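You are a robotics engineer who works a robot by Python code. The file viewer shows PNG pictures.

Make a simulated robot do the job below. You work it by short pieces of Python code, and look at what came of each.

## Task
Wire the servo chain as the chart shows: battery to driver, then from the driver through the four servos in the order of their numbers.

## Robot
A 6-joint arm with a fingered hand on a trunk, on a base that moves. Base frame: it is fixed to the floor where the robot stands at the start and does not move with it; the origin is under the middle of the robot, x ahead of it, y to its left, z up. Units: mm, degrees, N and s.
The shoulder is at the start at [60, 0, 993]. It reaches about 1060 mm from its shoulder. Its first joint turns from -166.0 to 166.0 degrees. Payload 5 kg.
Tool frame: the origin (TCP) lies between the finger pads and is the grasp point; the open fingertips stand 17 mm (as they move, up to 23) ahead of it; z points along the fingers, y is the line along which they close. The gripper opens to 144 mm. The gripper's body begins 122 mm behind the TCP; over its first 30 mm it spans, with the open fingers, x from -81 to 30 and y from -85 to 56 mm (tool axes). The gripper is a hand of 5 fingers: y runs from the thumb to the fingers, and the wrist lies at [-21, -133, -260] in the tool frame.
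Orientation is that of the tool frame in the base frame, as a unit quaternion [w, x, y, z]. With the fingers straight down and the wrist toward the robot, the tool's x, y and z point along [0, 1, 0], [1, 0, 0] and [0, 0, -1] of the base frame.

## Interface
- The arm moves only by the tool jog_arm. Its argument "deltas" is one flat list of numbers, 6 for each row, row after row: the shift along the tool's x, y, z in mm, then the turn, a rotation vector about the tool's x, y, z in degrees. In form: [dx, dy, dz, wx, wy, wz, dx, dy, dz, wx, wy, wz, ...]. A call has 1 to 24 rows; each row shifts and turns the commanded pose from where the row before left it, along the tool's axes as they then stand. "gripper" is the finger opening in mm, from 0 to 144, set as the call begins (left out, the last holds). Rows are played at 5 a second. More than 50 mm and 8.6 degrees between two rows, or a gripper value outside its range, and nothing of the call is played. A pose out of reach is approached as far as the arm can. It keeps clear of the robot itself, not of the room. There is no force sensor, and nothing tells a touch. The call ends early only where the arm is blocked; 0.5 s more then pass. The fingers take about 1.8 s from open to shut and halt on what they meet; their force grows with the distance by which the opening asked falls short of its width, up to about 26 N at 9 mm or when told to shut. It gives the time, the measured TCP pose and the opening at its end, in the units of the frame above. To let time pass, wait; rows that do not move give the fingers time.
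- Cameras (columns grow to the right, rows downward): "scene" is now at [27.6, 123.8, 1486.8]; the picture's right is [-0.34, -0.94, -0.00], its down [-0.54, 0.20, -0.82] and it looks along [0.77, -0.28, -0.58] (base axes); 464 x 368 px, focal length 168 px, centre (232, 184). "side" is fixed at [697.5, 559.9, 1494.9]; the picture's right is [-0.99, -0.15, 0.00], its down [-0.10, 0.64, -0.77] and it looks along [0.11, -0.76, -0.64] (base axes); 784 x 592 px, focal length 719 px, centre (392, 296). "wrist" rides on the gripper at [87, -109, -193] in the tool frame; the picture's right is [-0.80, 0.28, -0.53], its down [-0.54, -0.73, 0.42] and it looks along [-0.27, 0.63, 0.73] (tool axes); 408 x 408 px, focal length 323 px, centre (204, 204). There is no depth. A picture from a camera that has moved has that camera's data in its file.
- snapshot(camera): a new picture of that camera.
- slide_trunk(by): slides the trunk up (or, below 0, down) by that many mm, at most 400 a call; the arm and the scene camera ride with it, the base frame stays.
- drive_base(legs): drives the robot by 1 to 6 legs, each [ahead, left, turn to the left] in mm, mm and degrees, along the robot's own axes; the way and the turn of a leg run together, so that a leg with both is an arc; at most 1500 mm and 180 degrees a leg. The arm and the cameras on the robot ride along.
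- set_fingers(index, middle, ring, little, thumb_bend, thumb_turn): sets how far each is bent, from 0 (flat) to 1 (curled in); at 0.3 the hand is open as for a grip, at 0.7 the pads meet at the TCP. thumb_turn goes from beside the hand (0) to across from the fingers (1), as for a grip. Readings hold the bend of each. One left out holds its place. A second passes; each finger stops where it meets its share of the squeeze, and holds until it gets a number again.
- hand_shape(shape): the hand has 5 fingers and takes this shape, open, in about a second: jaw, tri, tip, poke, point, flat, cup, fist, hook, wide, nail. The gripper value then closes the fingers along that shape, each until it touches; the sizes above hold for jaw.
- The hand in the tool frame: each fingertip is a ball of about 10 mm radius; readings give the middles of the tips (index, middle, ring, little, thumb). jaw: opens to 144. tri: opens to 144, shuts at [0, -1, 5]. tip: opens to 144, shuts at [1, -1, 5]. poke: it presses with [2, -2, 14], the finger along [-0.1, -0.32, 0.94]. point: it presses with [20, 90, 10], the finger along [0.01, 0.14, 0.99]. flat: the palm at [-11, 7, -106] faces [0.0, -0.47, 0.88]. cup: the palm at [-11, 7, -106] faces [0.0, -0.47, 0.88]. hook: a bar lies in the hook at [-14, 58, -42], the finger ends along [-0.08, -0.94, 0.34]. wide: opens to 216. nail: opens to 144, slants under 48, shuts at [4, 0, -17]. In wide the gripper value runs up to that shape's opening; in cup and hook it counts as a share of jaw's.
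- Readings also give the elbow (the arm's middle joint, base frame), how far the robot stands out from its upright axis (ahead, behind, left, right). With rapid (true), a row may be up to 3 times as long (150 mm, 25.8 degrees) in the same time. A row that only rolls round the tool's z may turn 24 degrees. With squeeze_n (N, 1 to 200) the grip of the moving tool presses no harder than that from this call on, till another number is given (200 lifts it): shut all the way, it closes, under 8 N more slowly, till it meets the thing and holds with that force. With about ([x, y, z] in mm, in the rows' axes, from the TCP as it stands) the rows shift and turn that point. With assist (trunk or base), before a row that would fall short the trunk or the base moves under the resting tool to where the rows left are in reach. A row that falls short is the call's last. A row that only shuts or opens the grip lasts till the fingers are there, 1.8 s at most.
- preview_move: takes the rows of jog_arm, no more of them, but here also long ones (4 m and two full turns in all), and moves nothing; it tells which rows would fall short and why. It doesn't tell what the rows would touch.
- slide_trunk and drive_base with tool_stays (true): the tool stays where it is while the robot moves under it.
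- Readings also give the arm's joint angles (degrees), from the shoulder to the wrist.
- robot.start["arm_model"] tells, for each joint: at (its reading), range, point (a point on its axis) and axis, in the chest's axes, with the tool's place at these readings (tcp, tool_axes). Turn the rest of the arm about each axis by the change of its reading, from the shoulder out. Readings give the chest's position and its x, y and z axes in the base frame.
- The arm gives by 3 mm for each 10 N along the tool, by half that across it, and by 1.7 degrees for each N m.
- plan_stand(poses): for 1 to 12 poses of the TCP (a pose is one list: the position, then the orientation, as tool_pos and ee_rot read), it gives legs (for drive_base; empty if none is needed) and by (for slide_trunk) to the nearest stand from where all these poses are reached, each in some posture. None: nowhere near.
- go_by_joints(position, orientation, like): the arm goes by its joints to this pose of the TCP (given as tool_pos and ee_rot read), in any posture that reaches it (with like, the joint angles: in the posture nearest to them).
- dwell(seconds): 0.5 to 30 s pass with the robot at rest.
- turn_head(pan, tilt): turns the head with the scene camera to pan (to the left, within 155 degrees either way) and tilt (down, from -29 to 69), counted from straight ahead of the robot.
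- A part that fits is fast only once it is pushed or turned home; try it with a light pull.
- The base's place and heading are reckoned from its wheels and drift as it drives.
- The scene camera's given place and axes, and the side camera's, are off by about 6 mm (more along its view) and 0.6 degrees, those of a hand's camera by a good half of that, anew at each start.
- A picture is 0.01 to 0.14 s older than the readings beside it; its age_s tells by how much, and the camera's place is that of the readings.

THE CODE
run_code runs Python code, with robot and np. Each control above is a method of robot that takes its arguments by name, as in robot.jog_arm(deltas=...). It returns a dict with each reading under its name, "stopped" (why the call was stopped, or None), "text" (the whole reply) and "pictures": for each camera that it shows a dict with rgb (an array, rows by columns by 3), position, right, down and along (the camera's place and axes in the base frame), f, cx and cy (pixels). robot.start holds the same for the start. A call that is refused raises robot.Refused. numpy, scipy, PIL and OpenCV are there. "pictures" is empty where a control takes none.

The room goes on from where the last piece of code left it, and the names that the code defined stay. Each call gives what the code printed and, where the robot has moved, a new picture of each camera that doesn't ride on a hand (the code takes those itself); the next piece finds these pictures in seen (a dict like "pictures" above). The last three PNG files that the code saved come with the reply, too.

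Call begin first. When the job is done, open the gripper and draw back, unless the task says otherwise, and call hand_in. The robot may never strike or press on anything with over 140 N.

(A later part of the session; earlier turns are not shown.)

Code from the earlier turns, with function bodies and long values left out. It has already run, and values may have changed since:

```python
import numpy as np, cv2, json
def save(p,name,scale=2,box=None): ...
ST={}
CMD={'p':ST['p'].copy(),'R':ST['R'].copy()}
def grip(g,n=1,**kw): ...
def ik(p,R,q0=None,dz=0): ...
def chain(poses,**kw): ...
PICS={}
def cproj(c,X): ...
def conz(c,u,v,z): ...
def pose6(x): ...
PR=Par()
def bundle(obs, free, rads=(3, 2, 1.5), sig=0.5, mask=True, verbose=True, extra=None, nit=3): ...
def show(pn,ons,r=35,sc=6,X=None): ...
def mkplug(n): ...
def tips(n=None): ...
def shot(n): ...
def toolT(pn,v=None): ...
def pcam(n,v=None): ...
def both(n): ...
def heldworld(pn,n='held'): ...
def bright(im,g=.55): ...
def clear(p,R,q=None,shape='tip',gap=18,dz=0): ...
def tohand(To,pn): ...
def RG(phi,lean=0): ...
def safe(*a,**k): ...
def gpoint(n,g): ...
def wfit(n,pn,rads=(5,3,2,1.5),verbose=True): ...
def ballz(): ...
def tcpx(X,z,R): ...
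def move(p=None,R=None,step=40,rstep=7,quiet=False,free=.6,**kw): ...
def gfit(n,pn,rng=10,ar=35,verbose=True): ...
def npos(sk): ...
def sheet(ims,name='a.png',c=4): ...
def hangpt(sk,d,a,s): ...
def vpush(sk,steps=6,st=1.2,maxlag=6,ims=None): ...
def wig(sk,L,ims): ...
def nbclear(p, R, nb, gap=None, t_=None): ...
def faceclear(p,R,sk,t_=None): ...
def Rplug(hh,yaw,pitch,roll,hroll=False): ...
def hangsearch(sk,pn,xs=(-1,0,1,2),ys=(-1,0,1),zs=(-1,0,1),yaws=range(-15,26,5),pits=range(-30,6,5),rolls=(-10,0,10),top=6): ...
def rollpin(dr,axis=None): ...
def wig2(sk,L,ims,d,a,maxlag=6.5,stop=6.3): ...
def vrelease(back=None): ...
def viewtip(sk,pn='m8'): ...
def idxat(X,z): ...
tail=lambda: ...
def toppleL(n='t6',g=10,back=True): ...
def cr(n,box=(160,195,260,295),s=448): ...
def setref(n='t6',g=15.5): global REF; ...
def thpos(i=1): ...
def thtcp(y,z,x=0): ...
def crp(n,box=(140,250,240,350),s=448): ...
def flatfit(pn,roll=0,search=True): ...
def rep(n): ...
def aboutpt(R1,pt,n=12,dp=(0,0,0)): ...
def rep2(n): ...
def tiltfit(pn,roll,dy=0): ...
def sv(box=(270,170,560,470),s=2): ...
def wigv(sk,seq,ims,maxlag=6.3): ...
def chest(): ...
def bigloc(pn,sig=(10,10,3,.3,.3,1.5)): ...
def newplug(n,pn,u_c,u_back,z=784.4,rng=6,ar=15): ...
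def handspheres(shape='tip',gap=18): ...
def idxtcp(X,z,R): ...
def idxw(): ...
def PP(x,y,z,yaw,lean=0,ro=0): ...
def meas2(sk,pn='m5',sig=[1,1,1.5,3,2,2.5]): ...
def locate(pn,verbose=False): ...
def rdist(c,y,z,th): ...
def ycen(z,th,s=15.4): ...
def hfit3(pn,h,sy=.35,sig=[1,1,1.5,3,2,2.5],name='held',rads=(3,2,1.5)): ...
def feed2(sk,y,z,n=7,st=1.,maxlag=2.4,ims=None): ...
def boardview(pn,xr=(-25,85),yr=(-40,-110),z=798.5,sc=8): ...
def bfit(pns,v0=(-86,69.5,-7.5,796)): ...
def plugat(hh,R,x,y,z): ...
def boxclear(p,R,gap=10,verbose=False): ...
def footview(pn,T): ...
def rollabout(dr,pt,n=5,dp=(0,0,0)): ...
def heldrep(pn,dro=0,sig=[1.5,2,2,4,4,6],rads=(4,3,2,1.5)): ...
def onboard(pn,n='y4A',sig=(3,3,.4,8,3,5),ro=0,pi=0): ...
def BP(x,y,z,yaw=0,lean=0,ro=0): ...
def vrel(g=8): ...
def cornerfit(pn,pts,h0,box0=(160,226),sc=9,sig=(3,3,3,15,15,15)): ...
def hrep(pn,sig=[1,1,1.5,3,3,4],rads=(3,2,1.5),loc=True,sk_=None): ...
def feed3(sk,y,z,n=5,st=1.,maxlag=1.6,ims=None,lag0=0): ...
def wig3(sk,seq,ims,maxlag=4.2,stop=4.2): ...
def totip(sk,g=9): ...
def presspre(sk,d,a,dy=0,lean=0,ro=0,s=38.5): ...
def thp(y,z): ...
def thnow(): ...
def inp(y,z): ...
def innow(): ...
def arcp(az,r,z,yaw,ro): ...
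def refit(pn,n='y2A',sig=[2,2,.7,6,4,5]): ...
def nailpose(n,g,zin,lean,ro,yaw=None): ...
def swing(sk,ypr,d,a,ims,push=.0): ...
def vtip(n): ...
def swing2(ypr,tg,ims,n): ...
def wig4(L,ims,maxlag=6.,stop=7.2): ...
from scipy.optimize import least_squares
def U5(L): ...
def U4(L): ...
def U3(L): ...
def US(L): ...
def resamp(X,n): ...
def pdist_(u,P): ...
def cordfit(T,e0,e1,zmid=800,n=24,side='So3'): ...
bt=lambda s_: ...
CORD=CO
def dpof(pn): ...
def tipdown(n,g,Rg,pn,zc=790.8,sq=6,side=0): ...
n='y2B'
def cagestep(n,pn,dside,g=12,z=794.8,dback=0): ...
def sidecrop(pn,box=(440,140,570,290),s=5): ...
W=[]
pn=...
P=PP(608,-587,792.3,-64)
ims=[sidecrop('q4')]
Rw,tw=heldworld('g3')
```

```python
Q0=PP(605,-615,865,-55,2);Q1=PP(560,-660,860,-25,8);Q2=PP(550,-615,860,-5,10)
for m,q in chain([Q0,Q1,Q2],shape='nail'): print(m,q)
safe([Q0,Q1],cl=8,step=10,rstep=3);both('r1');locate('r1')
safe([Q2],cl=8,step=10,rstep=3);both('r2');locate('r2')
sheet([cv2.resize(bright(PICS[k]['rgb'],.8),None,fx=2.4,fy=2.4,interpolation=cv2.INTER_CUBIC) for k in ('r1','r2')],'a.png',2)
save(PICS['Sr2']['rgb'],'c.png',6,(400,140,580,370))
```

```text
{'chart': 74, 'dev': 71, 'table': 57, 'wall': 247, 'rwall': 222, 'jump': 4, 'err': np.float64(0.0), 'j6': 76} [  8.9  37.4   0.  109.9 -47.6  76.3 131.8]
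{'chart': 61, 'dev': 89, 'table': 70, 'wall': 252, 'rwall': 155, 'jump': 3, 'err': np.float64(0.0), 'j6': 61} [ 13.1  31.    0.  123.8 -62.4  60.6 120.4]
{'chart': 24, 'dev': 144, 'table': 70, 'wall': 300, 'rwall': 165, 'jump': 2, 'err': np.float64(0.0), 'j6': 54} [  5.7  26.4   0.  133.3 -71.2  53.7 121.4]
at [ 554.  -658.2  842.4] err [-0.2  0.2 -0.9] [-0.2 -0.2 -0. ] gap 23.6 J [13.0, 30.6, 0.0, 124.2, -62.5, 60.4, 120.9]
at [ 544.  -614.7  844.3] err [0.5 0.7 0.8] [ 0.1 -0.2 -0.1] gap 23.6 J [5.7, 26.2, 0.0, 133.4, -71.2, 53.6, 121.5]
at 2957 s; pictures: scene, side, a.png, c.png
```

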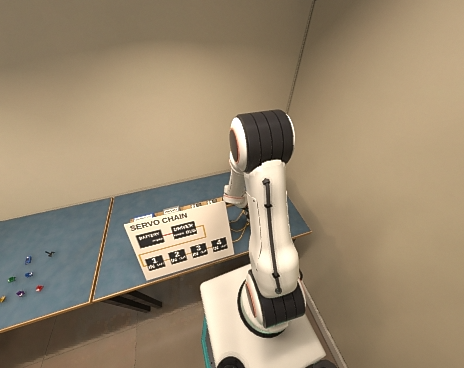

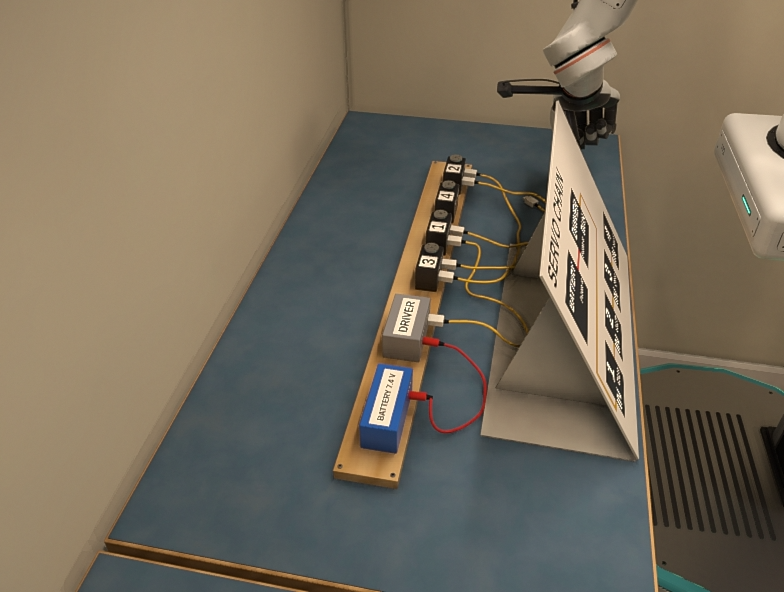

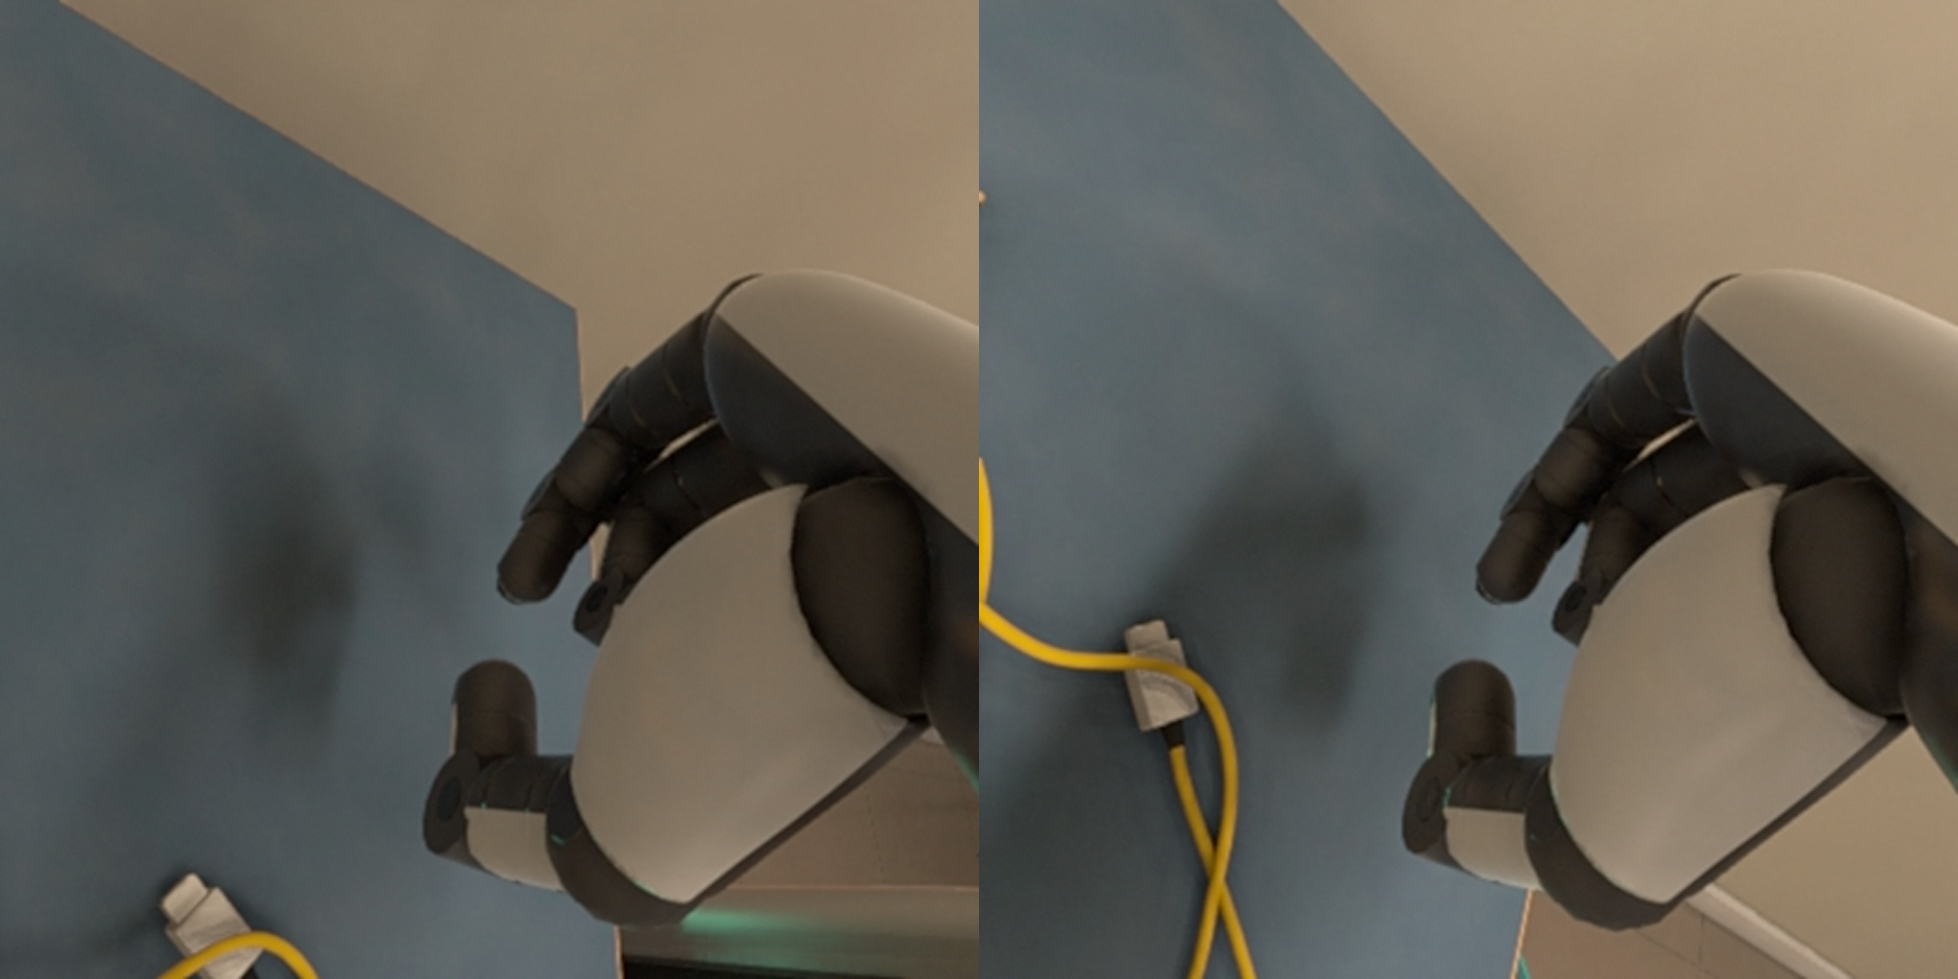

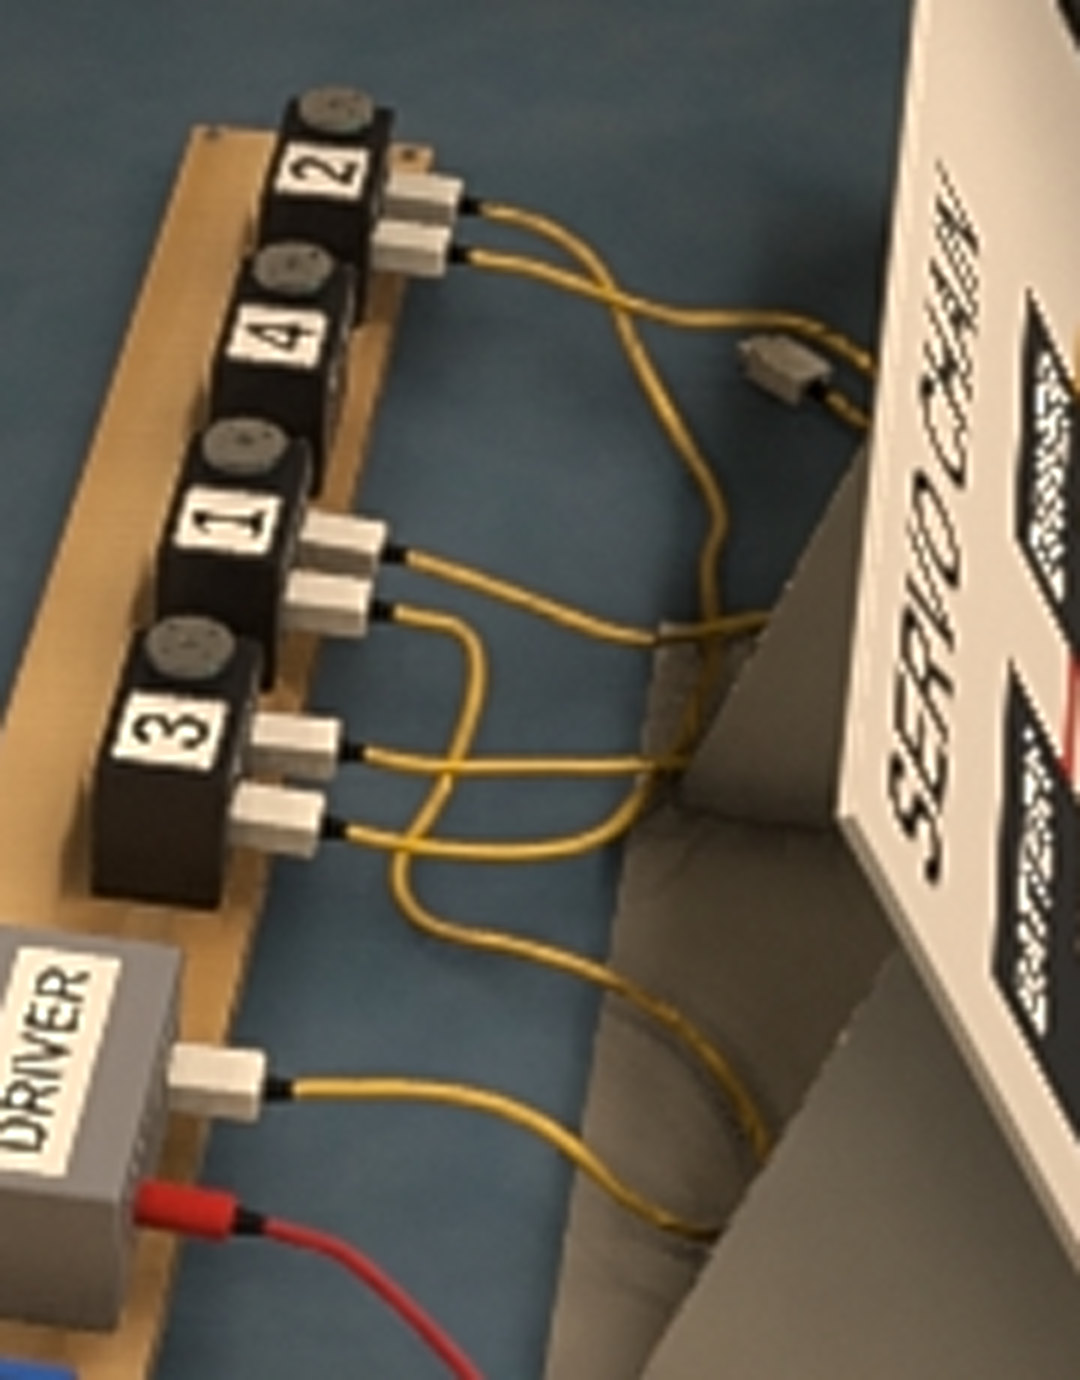

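```python
c=pcam('r2');Rt,t=toolT('r2');CP=Rt.T@(c[0]-t);CR=Rt.T@c[1]
def camat(p,R): return (p+R@CP,R@CR,*c[2:])
TG=np.array([[600,-590,785],[560,-560,785],[545,-510,785],[560,-470,785],[600,-450,785],[620,-420,785],[640,-470,785]],float)
L=[]
for x in (520,550,580,610):
  for y in (-620,-580,-540,-500):
    for z in (860,900,960):
      for yaw in (-20,0,20):
        for le in (0,10,20,30):
          for ro in (15,30,40):
            p,R=PP(x,y,z,yaw,le,ro);u=cproj(camat(p,R),TG)
            ok=((u[:,0]>5)&(u[:,1]<403)&(u[:,1]>5)&((u[:,0]<170)|(u[:,1]<100))).sum()
            if ok>=7:
                q,e=ik(p,R,None) if False else (None,0)
                L.append((np.linalg.norm(camat(p,R)[0]-TG.mean(0)),x,y,z,yaw,le,ro))
L.sort();print(len(L));k=0
for l in L[:120]:
    p,R=PP(*l[1:]);m,q=chain([(p,R)],shape='nail')[0]
    if m['chart']>12 and m['err']<1 and m['j6']>25 and m['table']>35: print(np.round(l),m,q);k+=1
    if k>8: break
```

```text
258
[ 247.  550. -500.  860.  -20.   30.   15.] {'chart': 17, 'dev': 125, 'table': 64, 'wall': 267, 'rwall': 214, 'jump': 9, 'err': np.float64(0.0), 'j6': 57} [  3.6  34.8   0.  115.7 -36.2  76.1  89.3]
[ 253.  550. -500.  860.  -20.   30.   30.] {'chart': 28, 'dev': 134, 'table': 56, 'wall': 279, 'rwall': 209, 'jump': 9, 'err': np.float64(0.0), 'j6': 54} [ 12.4  32.9   0.  117.9 -23.2  70.3  78.8]
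[ 265.  550. -540.  860.  -20.   30.   30.] {'chart': 31, 'dev': 134, 'table': 56, 'wall': 276, 'rwall': 204, 'jump': 8, 'err': np.float64(0.0), 'j6': 54} [ 17.2  33.9   0.  116.  -26.2  71.2  75.7]
[ 271.  550. -540.  860.  -20.   30.   40.] {'chart': 35, 'dev': 133, 'table': 50, 'wall': 287, 'rwall': 202, 'jump': 8, 'err': np.float64(0.0), 'j6': 53} [ 23.   34.3   0.  116.3 -17.7  69.9  67. ]
[ 272.  520. -500.  860.  -20.   10.   40.] {'chart': 15, 'dev': 170, 'table': 48, 'wall': 332, 'rwall': 208, 'jump': 10, 'err': np.float64(0.0), 'j6': 36} [ 19.7  18.2   0.  140.5  -3.5  36.5  75.7]
[ 275.  550. -540.  860.  -20.   20.   30.] {'chart': 34, 'dev': 158, 'table': 55, 'wall': 303, 'rwall': 205, 'jump': 8, 'err': np.float64(0.0), 'j6': 52} [ 16.9  27.2   0.  124.7 -23.1  56.8  82.8]
[ 281.  550. -540.  860.  -20.   20.   40.] {'chart': 38, 'dev': 161, 'table': 48, 'wall': 310, 'rwall': 203, 'jump': 8, 'err': np.float64(0.0), 'j6': 50} [ 23.4  27.8   0.  124.9 -12.3  55.4  70.2]
[ 285.  550. -500.  900.    0.   30.   40.] {'chart': 15, 'dev': 160, 'table': 74, 'wall': 273, 'rwall': 208, 'jump': 10, 'err': np.float64(0.0), 'j6': 54} [ 13.2  29.    0.  117.  -25.3  75.4  59. ]
[ 285.  520. -540.  860.  -20.   10.   40.] {'chart': 41, 'dev': 170, 'table': 48, 'wall': 332, 'rwall': 203, 'jump': 9, 'err': np.float64(0.0), 'j6': 38} [ 25.8  19.6   0.  137.9  -6.1  38.   71.1]
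at 2957 s; pictures: none, as the robot has not moved
```

```python
V1=PP(560,-580,868,-20,20,20);V2=PP(555,-535,868,-20,25,30)
for m,q in chain([V1,V2],shape='nail'): print(m,q)
safe([V1],cl=8,step=10,rstep=3);both('r3');locate('r3')
safe([V2],cl=8,step=10,rstep=3);both('r4');locate('r4')
sheet([cv2.resize(bright(PICS[k]['rgb'],.7),None,fx=2.4,fy=2.4,interpolation=cv2.INTER_CUBIC) for k in ('r3','r4')],'a.png',2)
```

```text
{'chart': 35, 'dev': 147, 'table': 70, 'wall': 282, 'rwall': 201, 'jump': 9, 'err': np.float64(0.0), 'j6': 54} [ 15.2  28.7   0.  120.6 -36.2  62.5  89.2]
{'chart': 62, 'dev': 150, 'table': 64, 'wall': 283, 'rwall': 226, 'jump': 6, 'err': np.float64(0.0), 'j6': 64} [ 16.2  29.7   0.  119.9 -24.5  65.5  79. ]
at [ 553.8 -571.7  854.1] err [0.5 0.5 0.6] [-0.  0.  0.] gap 23.6 J [15.2, 28.6, 0.0, 120.7, -36.3, 62.5, 89.4]
at [ 548.1 -526.5  855.4] err [-0.4 -2.2  0. ] [-0.3  0.2  0.4] gap 23.6 J [16.0, 29.7, 0.0, 120.0, -25.0, 65.6, 79.3]
at 2961 s; pictures: scene, side, a.png
```

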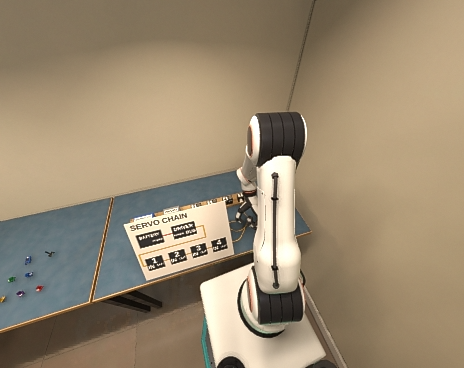

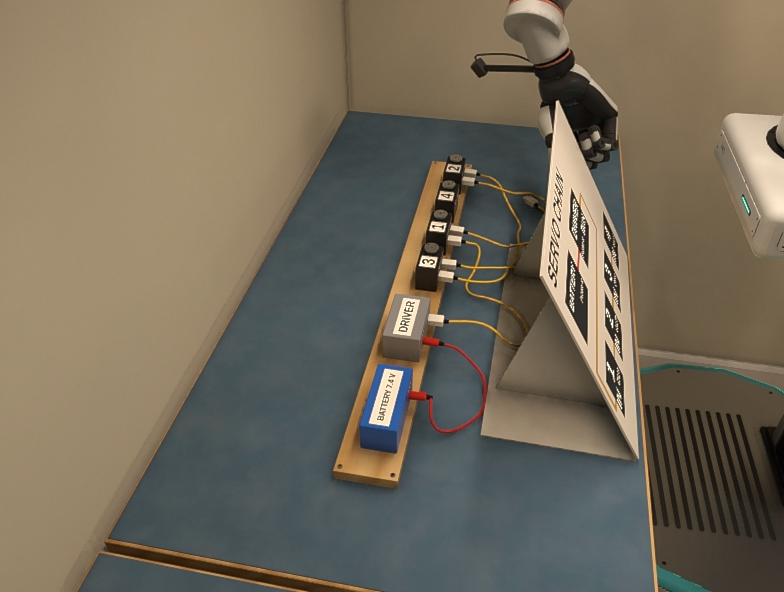

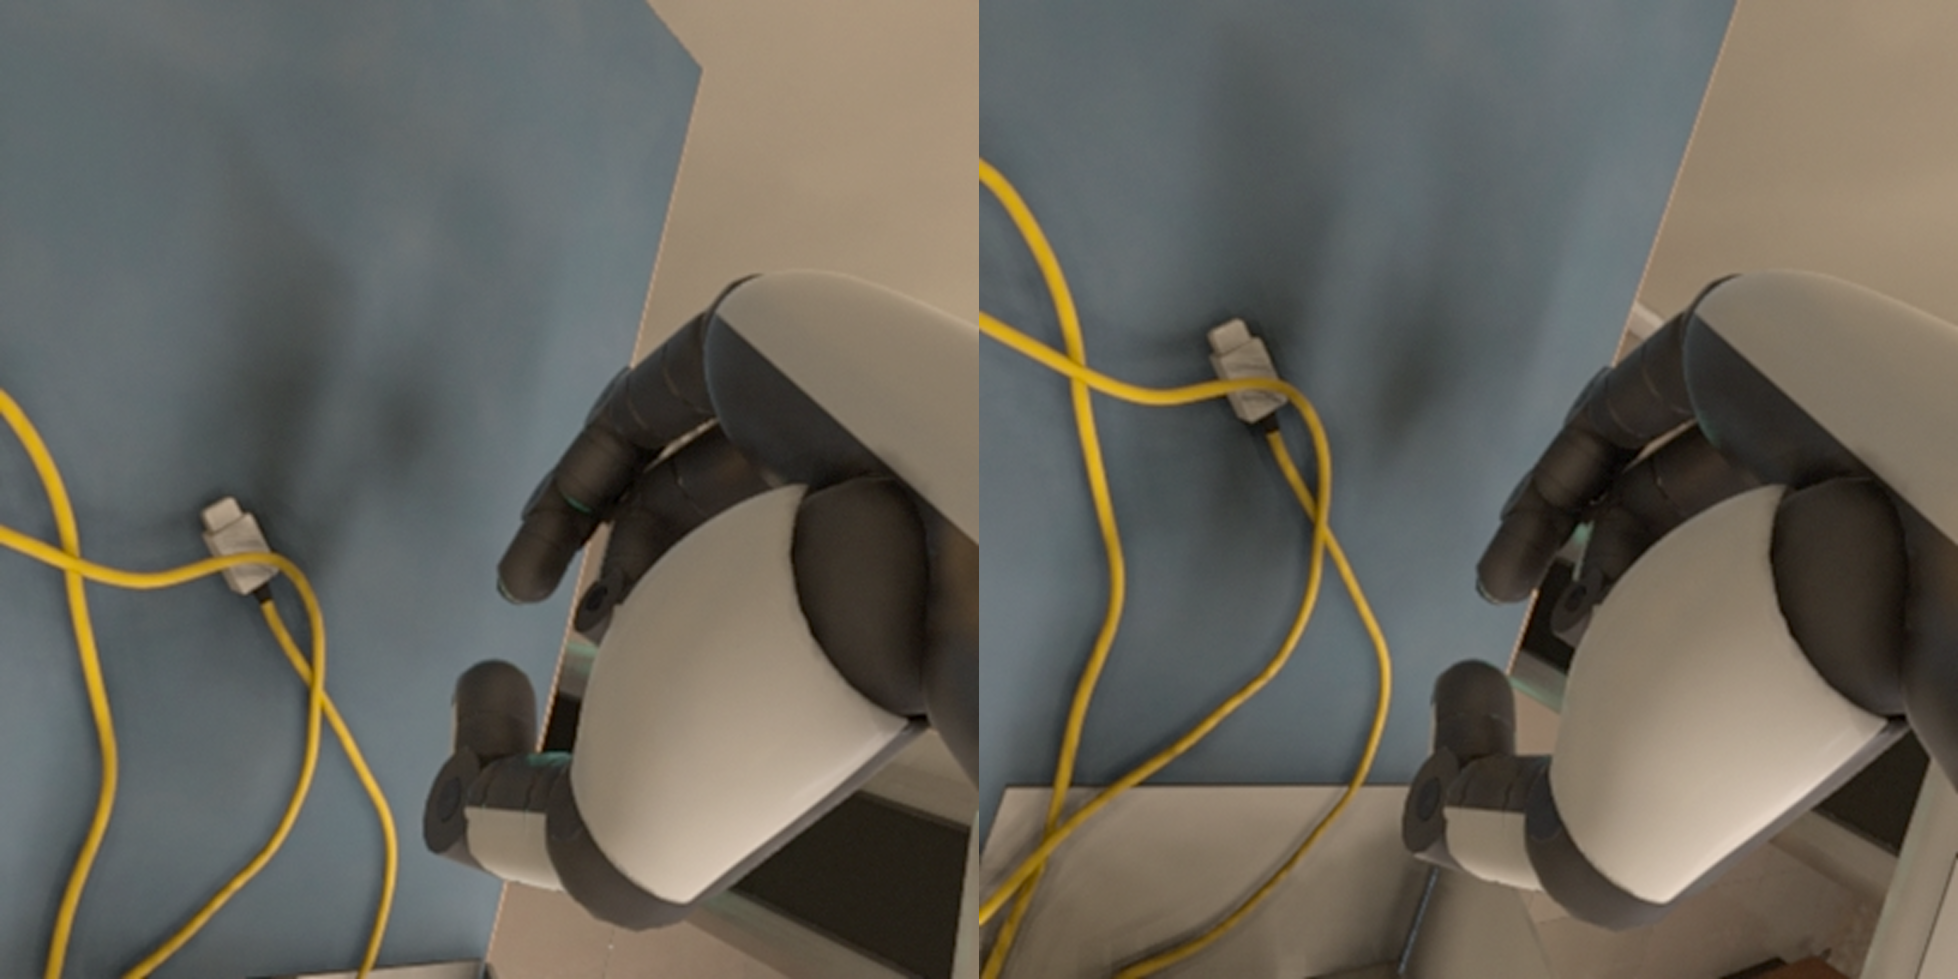

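```python
PR.add(n,[612,-597,784.4,-45,0,0],[6,6,.01,15,.01,.01]);mkplug(n);gfit(n,'r4',9,25)
v0=PR.v[n].copy();PR.add(n,v0,[3,3,2,8,6,20]);mkplug(n);SD=bundle([(k,n) for k in ('r1','r2','r3','r4')],[n],rads=(4,3,2,1.5),verbose=False);print(PR.v[n],SD[n])
sheet([bright(show(k,[n],28,8),.7) for k in ('r1','r2','r3','r4')],'a.png',4)
T3={'r4':U5([(985,322),(1030,347),(1080,372),(1130,392),(1170,397),(1220,388),(1265,385),(1300,400),(1320,435),(1325,490),(1315,580),(1295,635),(1270,675),(1220,715),(1150,768),(1080,820),(1040,860),(985,915)]),
'r3':U4([(5,537),(70,563),(130,580),(180,575),(230,562),(270,560),(300,580),(316,620),(318,680),(310,760),(290,815),(265,860),(210,910),(130,975)]),
'r2':U5([(985,612),(1020,640),(1070,660),(1120,661),(1170,668),(1205,695),(1228,745),(1230,800),(1215,880),(1197,975)]),
'r1':U4([(168,976),(220,950),(255,939),(290,950),(312,976)]),
'Sr2':US([(470,257),(540,270),(610,295),(680,318),(780,322),(830,338),(868,362),(765,620),(710,628),(650,640),(600,628),(500,588),(405,555)])}
def cordfit2(T,X,n=26):
    X=resamp(np.array(X,float),n);e0,e1=X[0],X[-1];C={k:pcam(k) for k in T}
    def res(x):
        Y=np.vstack([e0,x.reshape(-1,3),e1]);r=[pdist_(T[k],cproj(C[k],Y)) for k in T];L=np.linalg.norm(np.diff(Y,axis=0),axis=1)
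        return np.concatenate(r+[np.diff(Y,2,axis=0).ravel()*.12,np.diff(L)*.5,np.minimum(Y[:,2]-781.5,0)])
    s=least_squares(res,X[1:-1].ravel(),loss='soft_l1',max_nfev=80);Y=np.vstack([e0,s.x.reshape(-1,3),e1])
    print('len',np.linalg.norm(np.diff(Y,axis=0),axis=1).sum().round(),{k:float(pdist_(T[k],cproj(C[k],Y)).mean().round(1)) for k in T});return Y
X0=[bt('s2in')]+[conz(pcam('r4'),*u,z) for u,z in zip(T3['r4'],np.linspace(812,790,18))]+[bt('s1out')]
CORD['y3']=cordfit2(T3,X0);print(np.round(CORD['y3']).astype(int).tolist())
print([np.round(conz(pcam('r4'),*u,782)).astype(int).tolist() for u in U5([(1275,440),(1320,525),(1385,660),(1360,780),(1290,865),(1220,935),(1120,975)])])
print('y4',[np.round(conz(pcam('r4'),*u,z)).astype(int).tolist() for u,z in zip(U5([(985,170),(1050,265),(1078,370),(1105,510),(1117,600),(1075,720),(1050,850),(990,975)]),(816,812,805,795,788,786,788,788))])
```

```text
search [ 615.9 -592.1  784.4  -46.     0.     0. ] 324.0
  y2B @ r4 [ 615.9 -592.2  784.4  -47.1    0.    -0. ]
[ 615.9 -592.5  784.6  -47.8    2.4    0.6] [0.1 0.  0.3 0.3 0.7 0.6]
len 400.0 {'r4': 0.2, 'r3': 0.3, 'r2': 0.3, 'r1': 0.5, 'Sr2': 0.5}
[[706, -585, 818], [690, -580, 817], [674, -576, 815], [658, -573, 812], [642, -571, 808], [628, -579, 806], [614, -584, 803], [600, -585, 797], [587, -579, 792], [578, -567, 789], [573, -552, 790], [571, -536, 790], [567, -520, 791], [570, -504, 791], [576, -488, 790], [586, -475, 788], [597, -463, 786], [609, -453, 785], [622, -443, 787], [633, -432, 792], [644, -421, 796], [657, -415, 801], [672, -415, 806], [686, -417, 810], [701, -421, 814], [715, -426, 817]]
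[[593, -568, 782], [567, -542, 782], [521, -494, 782], [516, -443, 782], [538, -410, 782], [560, -386, 782], [594, -378, 782]]
y4 [[692, -609, 816], [675, -595, 812], [662, -574, 805], [643, -538, 795], [631, -511, 788], [633, -472, 786], [630, -432, 788], [637, -394, 788]]
at 2961 s; pictures: a.png
```

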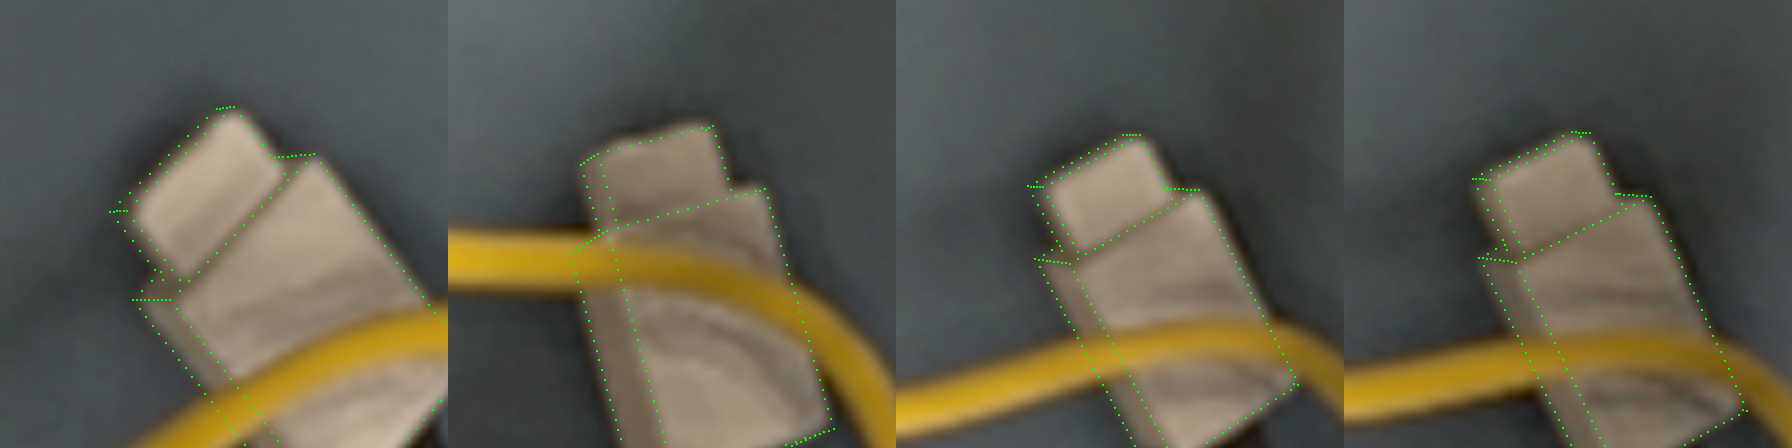

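```python
PR.v[n][2]=784.4;PR.v[n][4:]=0;PR.add(n,PR.v[n].copy(),[6,6,.01,15,.01,.01]);mkplug(n)
g0=gpoint(n,6);ya=-56
A=[V1,PP(580,-640,865,-35,5,3),PP(628,-640,850,ya),PP(630,-636,800,ya),PP(626,-612,792,-52),PP(g0[0],g0[1],791,-49)]
for m,q in chain(A,shape='nail',gap=25): print(m,q)
safe(A[:4],cl=6,step=10,rstep=3);grip(25,n=2,squeeze_n=6);both('s1');locate('s1');wfit(n,'s1')
sheet([sidecrop('s1'),cv2.resize(bright(PICS['s1']['rgb'],.7),(650,750))],'a.png',2)
```

```text
{'chart': 79, 'dev': 147, 'table': 67, 'wall': 282, 'rwall': 211, 'jump': 6, 'err': np.float64(0.0), 'j6': 62} [ 15.2  28.7   0.  120.7 -36.2  62.5  89.3]
{'chart': 70, 'dev': 115, 'table': 71, 'wall': 276, 'rwall': 180, 'jump': 7, 'err': np.float64(0.0), 'j6': 62} [ 12.   31.2   0.  120.3 -54.2  62.9 123.3]
{'chart': 74, 'dev': 51, 'table': 60, 'wall': 227, 'rwall': 184, 'jump': 4, 'err': np.float64(0.0), 'j6': 66} [ 10.7  41.7   0.  104.8 -49.4  76.  133. ]
{'chart': 74, 'dev': 35, 'table': 10, 'wall': 225, 'rwall': 202, 'jump': 2, 'err': np.float64(0.0), 'j6': 72} [ 10.2  48.3   0.  102.4 -48.7  71.6 137. ]
{'chart': 49, 'dev': 38, 'table': 2, 'wall': 228, 'rwall': 215, 'jump': 2, 'err': np.float64(0.0), 'j6': 69} [  7.1  48.    0.  105.1 -49.   68.8 138.9]
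{'chart': 20, 'dev': 51, 'table': 1, 'wall': 239, 'rwall': 236, 'jump': 2, 'err': np.float64(0.0), 'j6': 66} [  4.   46.2   0.  109.4 -48.9  66.1 141.4]
at [ 626.7 -634.2  781.8] err [-0.5 -0.5 -0.8] [-0.1  0.1 -0.1] gap 23.6 J [10.2, 48.3, 0.0, 102.6, -48.7, 71.5, 137.3]
  y2B @ s1 [ 615.9 -592.5  784.4  -47.8    0.     0. ]
at 2970 s; pictures: scene, side, a.png
```

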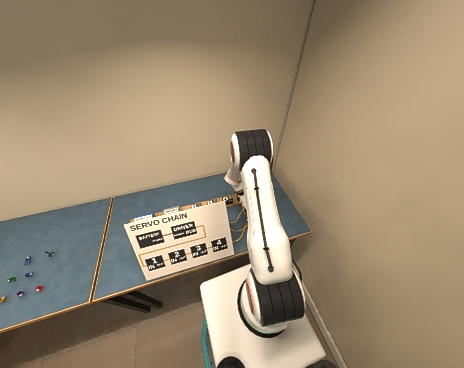

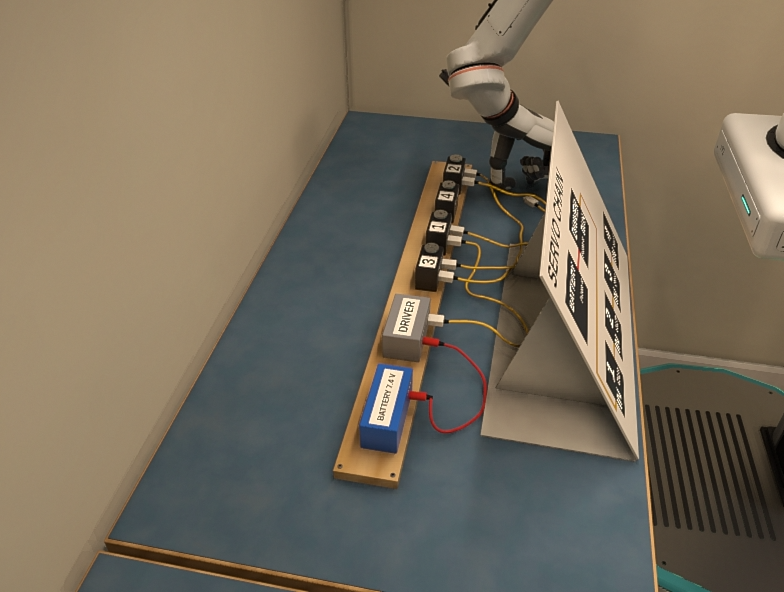

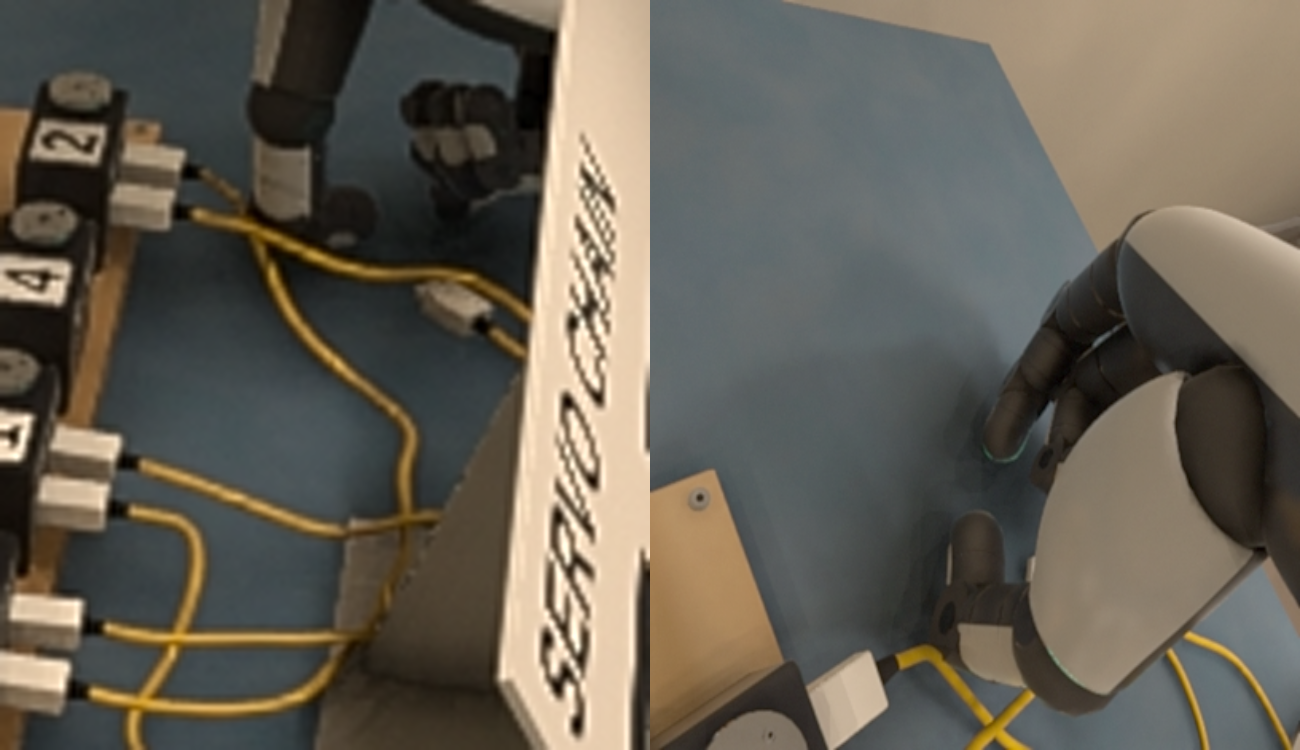

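```python
dp=dpof('s1');print(dp)
g1=gpoint(n,-13)-dp;g0=gpoint(n,6)-dp
move(*PP(g1[0]-2,g1[1]-10,795,-54),step=4,rstep=1.5,quiet=True,free=0)
move(*PP(g1[0],g1[1],793,-52),step=3,rstep=1.5,quiet=True,free=0)
move(*PP(g0[0],g0[1],792.5,-50),step=3,rstep=1.5,quiet=True,free=0)
both('s2');locate('s2');gfit(n,'s2',6,15);print(tohand(pose6(PR.v[n]),'s2'),ballz(),np.round(ST['p']-CMD['p'],1))
sheet([sidecrop('s2'),cv2.resize(bright(PICS['s2']['rgb'],.7),(650,750)),cv2.resize(bright(show('s2',[n],40,6),.6),(650,750))],'a.png',3)
```

```text
[0.  1.6 0.5]
  search [ 614.  -590.4  784.4  -46.8    0.     0. ] 418.0
  y2B @ s2 [ 614.  -591.3  784.4  -46.5    0.    -0. ]
[ 9.2 -2.1  8.3  3.6 -0.2 -0.2] 793.1975622368767 [0.1 0.6 0.7]
at 2974 s; pictures: scene, side, a.png
```

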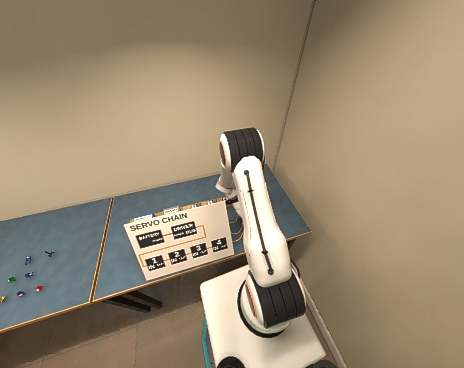

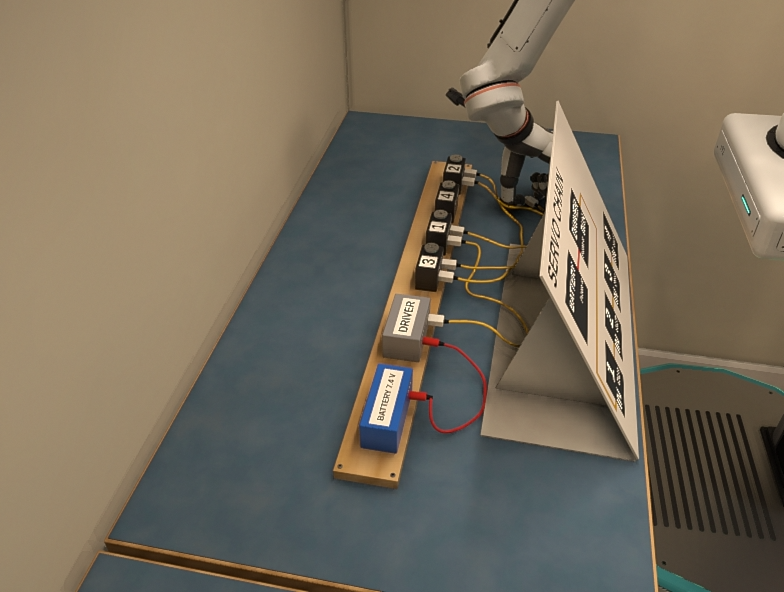

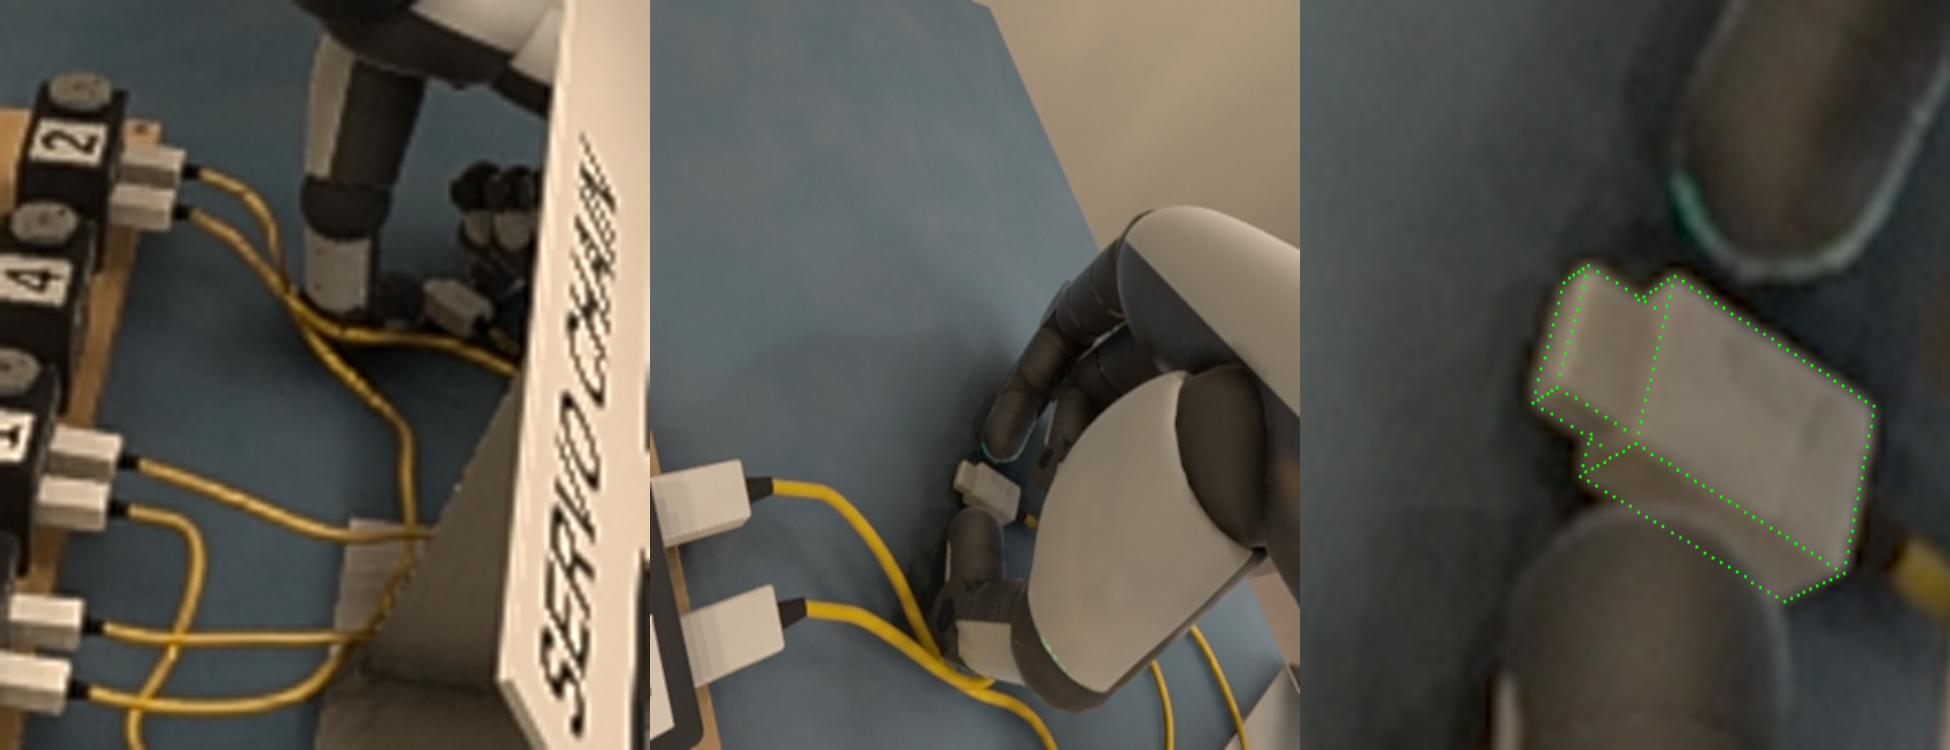

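```python
g0=gpoint(n,16.5)-dp;Rg=RG(-49);print(clear(tcpx(g0,788.3,Rg),Rg,None,'nail',25))
move(tcpx(g0,792.5,Rg),Rg,step=3,rstep=1.5,quiet=True,free=0)
both('s3');locate('s3');gfit(n,'s3',3,10);print(tohand(pose6(PR.v[n]),'s3'),ballz(),np.round(ST['p']-CMD['p'],1))
sheet([sidecrop('s3'),cv2.resize(bright(PICS['s3']['rgb'],.7),(650,750)),cv2.resize(bright(show('s3',[n],40,6),.6),(650,750))],'a.png',3)
```

```text
{'chart': 26, 'dev': 69, 'table': -2, 'wall': 257, 'rwall': 253}
  search [ 613.  -593.3  784.4  -46.5    0.    -0. ] 372.0
  y2B @ s3 [ 614.4 -592.1  784.4  -46.7    0.     0. ]
[22.1 -0.3  9.1  2.4 -0.1 -0.2] 792.5048383826378 [-0.1 -0.   0. ]
at 2976 s; pictures: scene, side, a.png
```

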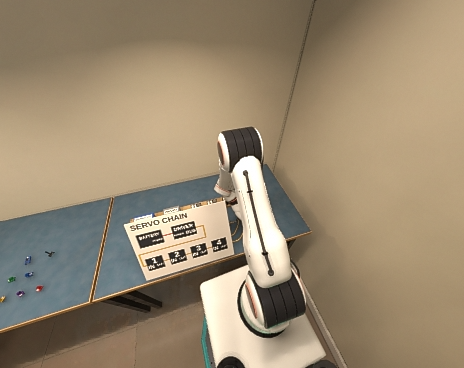

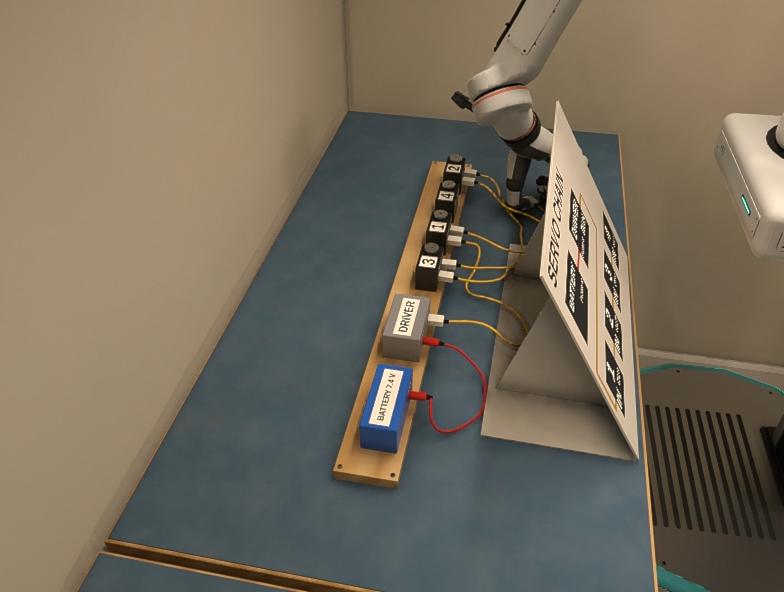

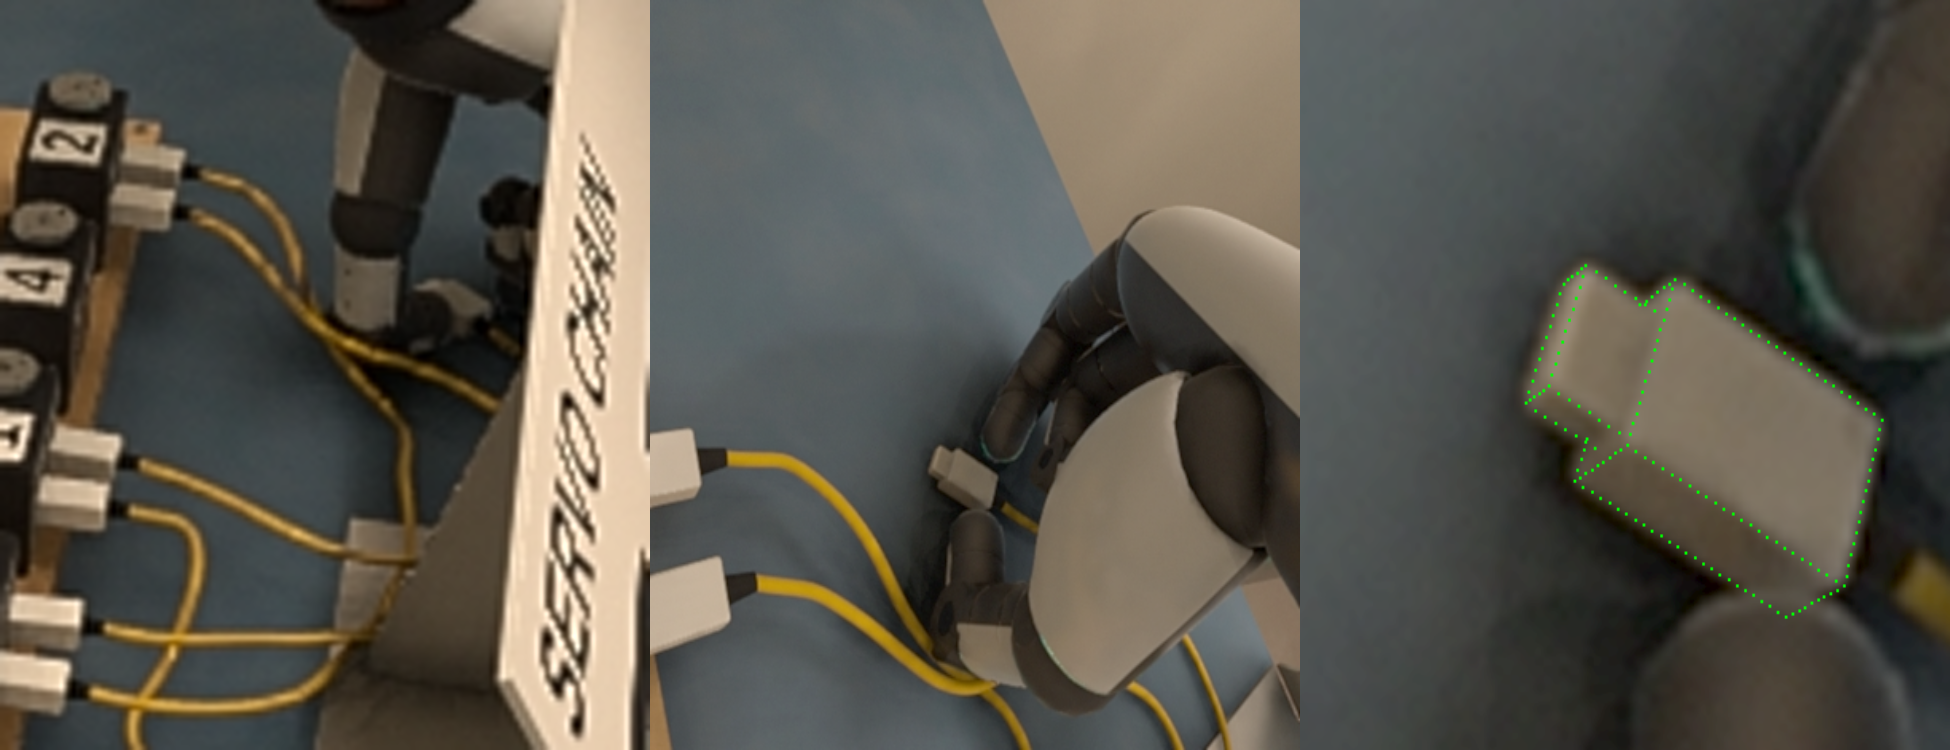

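```python
g0=gpoint(n,15.)-dp;Rg=RG(-48)
move(tcpx(g0,792.5,Rg),Rg,step=2,rstep=1.5,quiet=True,free=0);shot('s4');locate('s4');wfit(n,'s4',(3,2,1.5));print(tohand(pose6(PR.v[n]),'s4'))
move(tcpx(g0,788.3,Rg),Rg,step=2.5,quiet=True,free=0)
b=ballz();r=grip(0,n=1,squeeze_n=6);r=grip(0,n=4);print('ball z %.1f %.1f'%(b,ballz()),'gap',r['finger_gap'],tips().tolist())
move(CMD['p']+[0,0,9],step=3,quiet=True,free=0)
PR.v['held']=np.array([20.5,-.3,11,1,2,2.]);im=heldrep('s5');both('s5b');sheet([im,cv2.resize(sidecrop('s5b'),(492,420))],'a.png',2)
```

```text
y2B @ s4 [ 614.2 -591.9  784.4  -46.4    0.     0. ]
[19.6 -0.7  8.9  1.6 -0.3 -0.1]
ball z 791.2 791.0 gap 12.5 [[4.7, 17.6, -17.0], [4.4, -14.5, -17.8]]
  held@ s5 [21.5, 0.1, 13.2, 2.7, 1.7, 3.6] +- [0.3, 0.4, 0.6, 0.9, 1.3, 1.5] gap 11.5
   world ang [-42.    2.    3.8] pos [-119.4   -1.1  794. ] lag [-0.3 -0.3  1.2]
at 2980 s; pictures: scene, side, a.png
```

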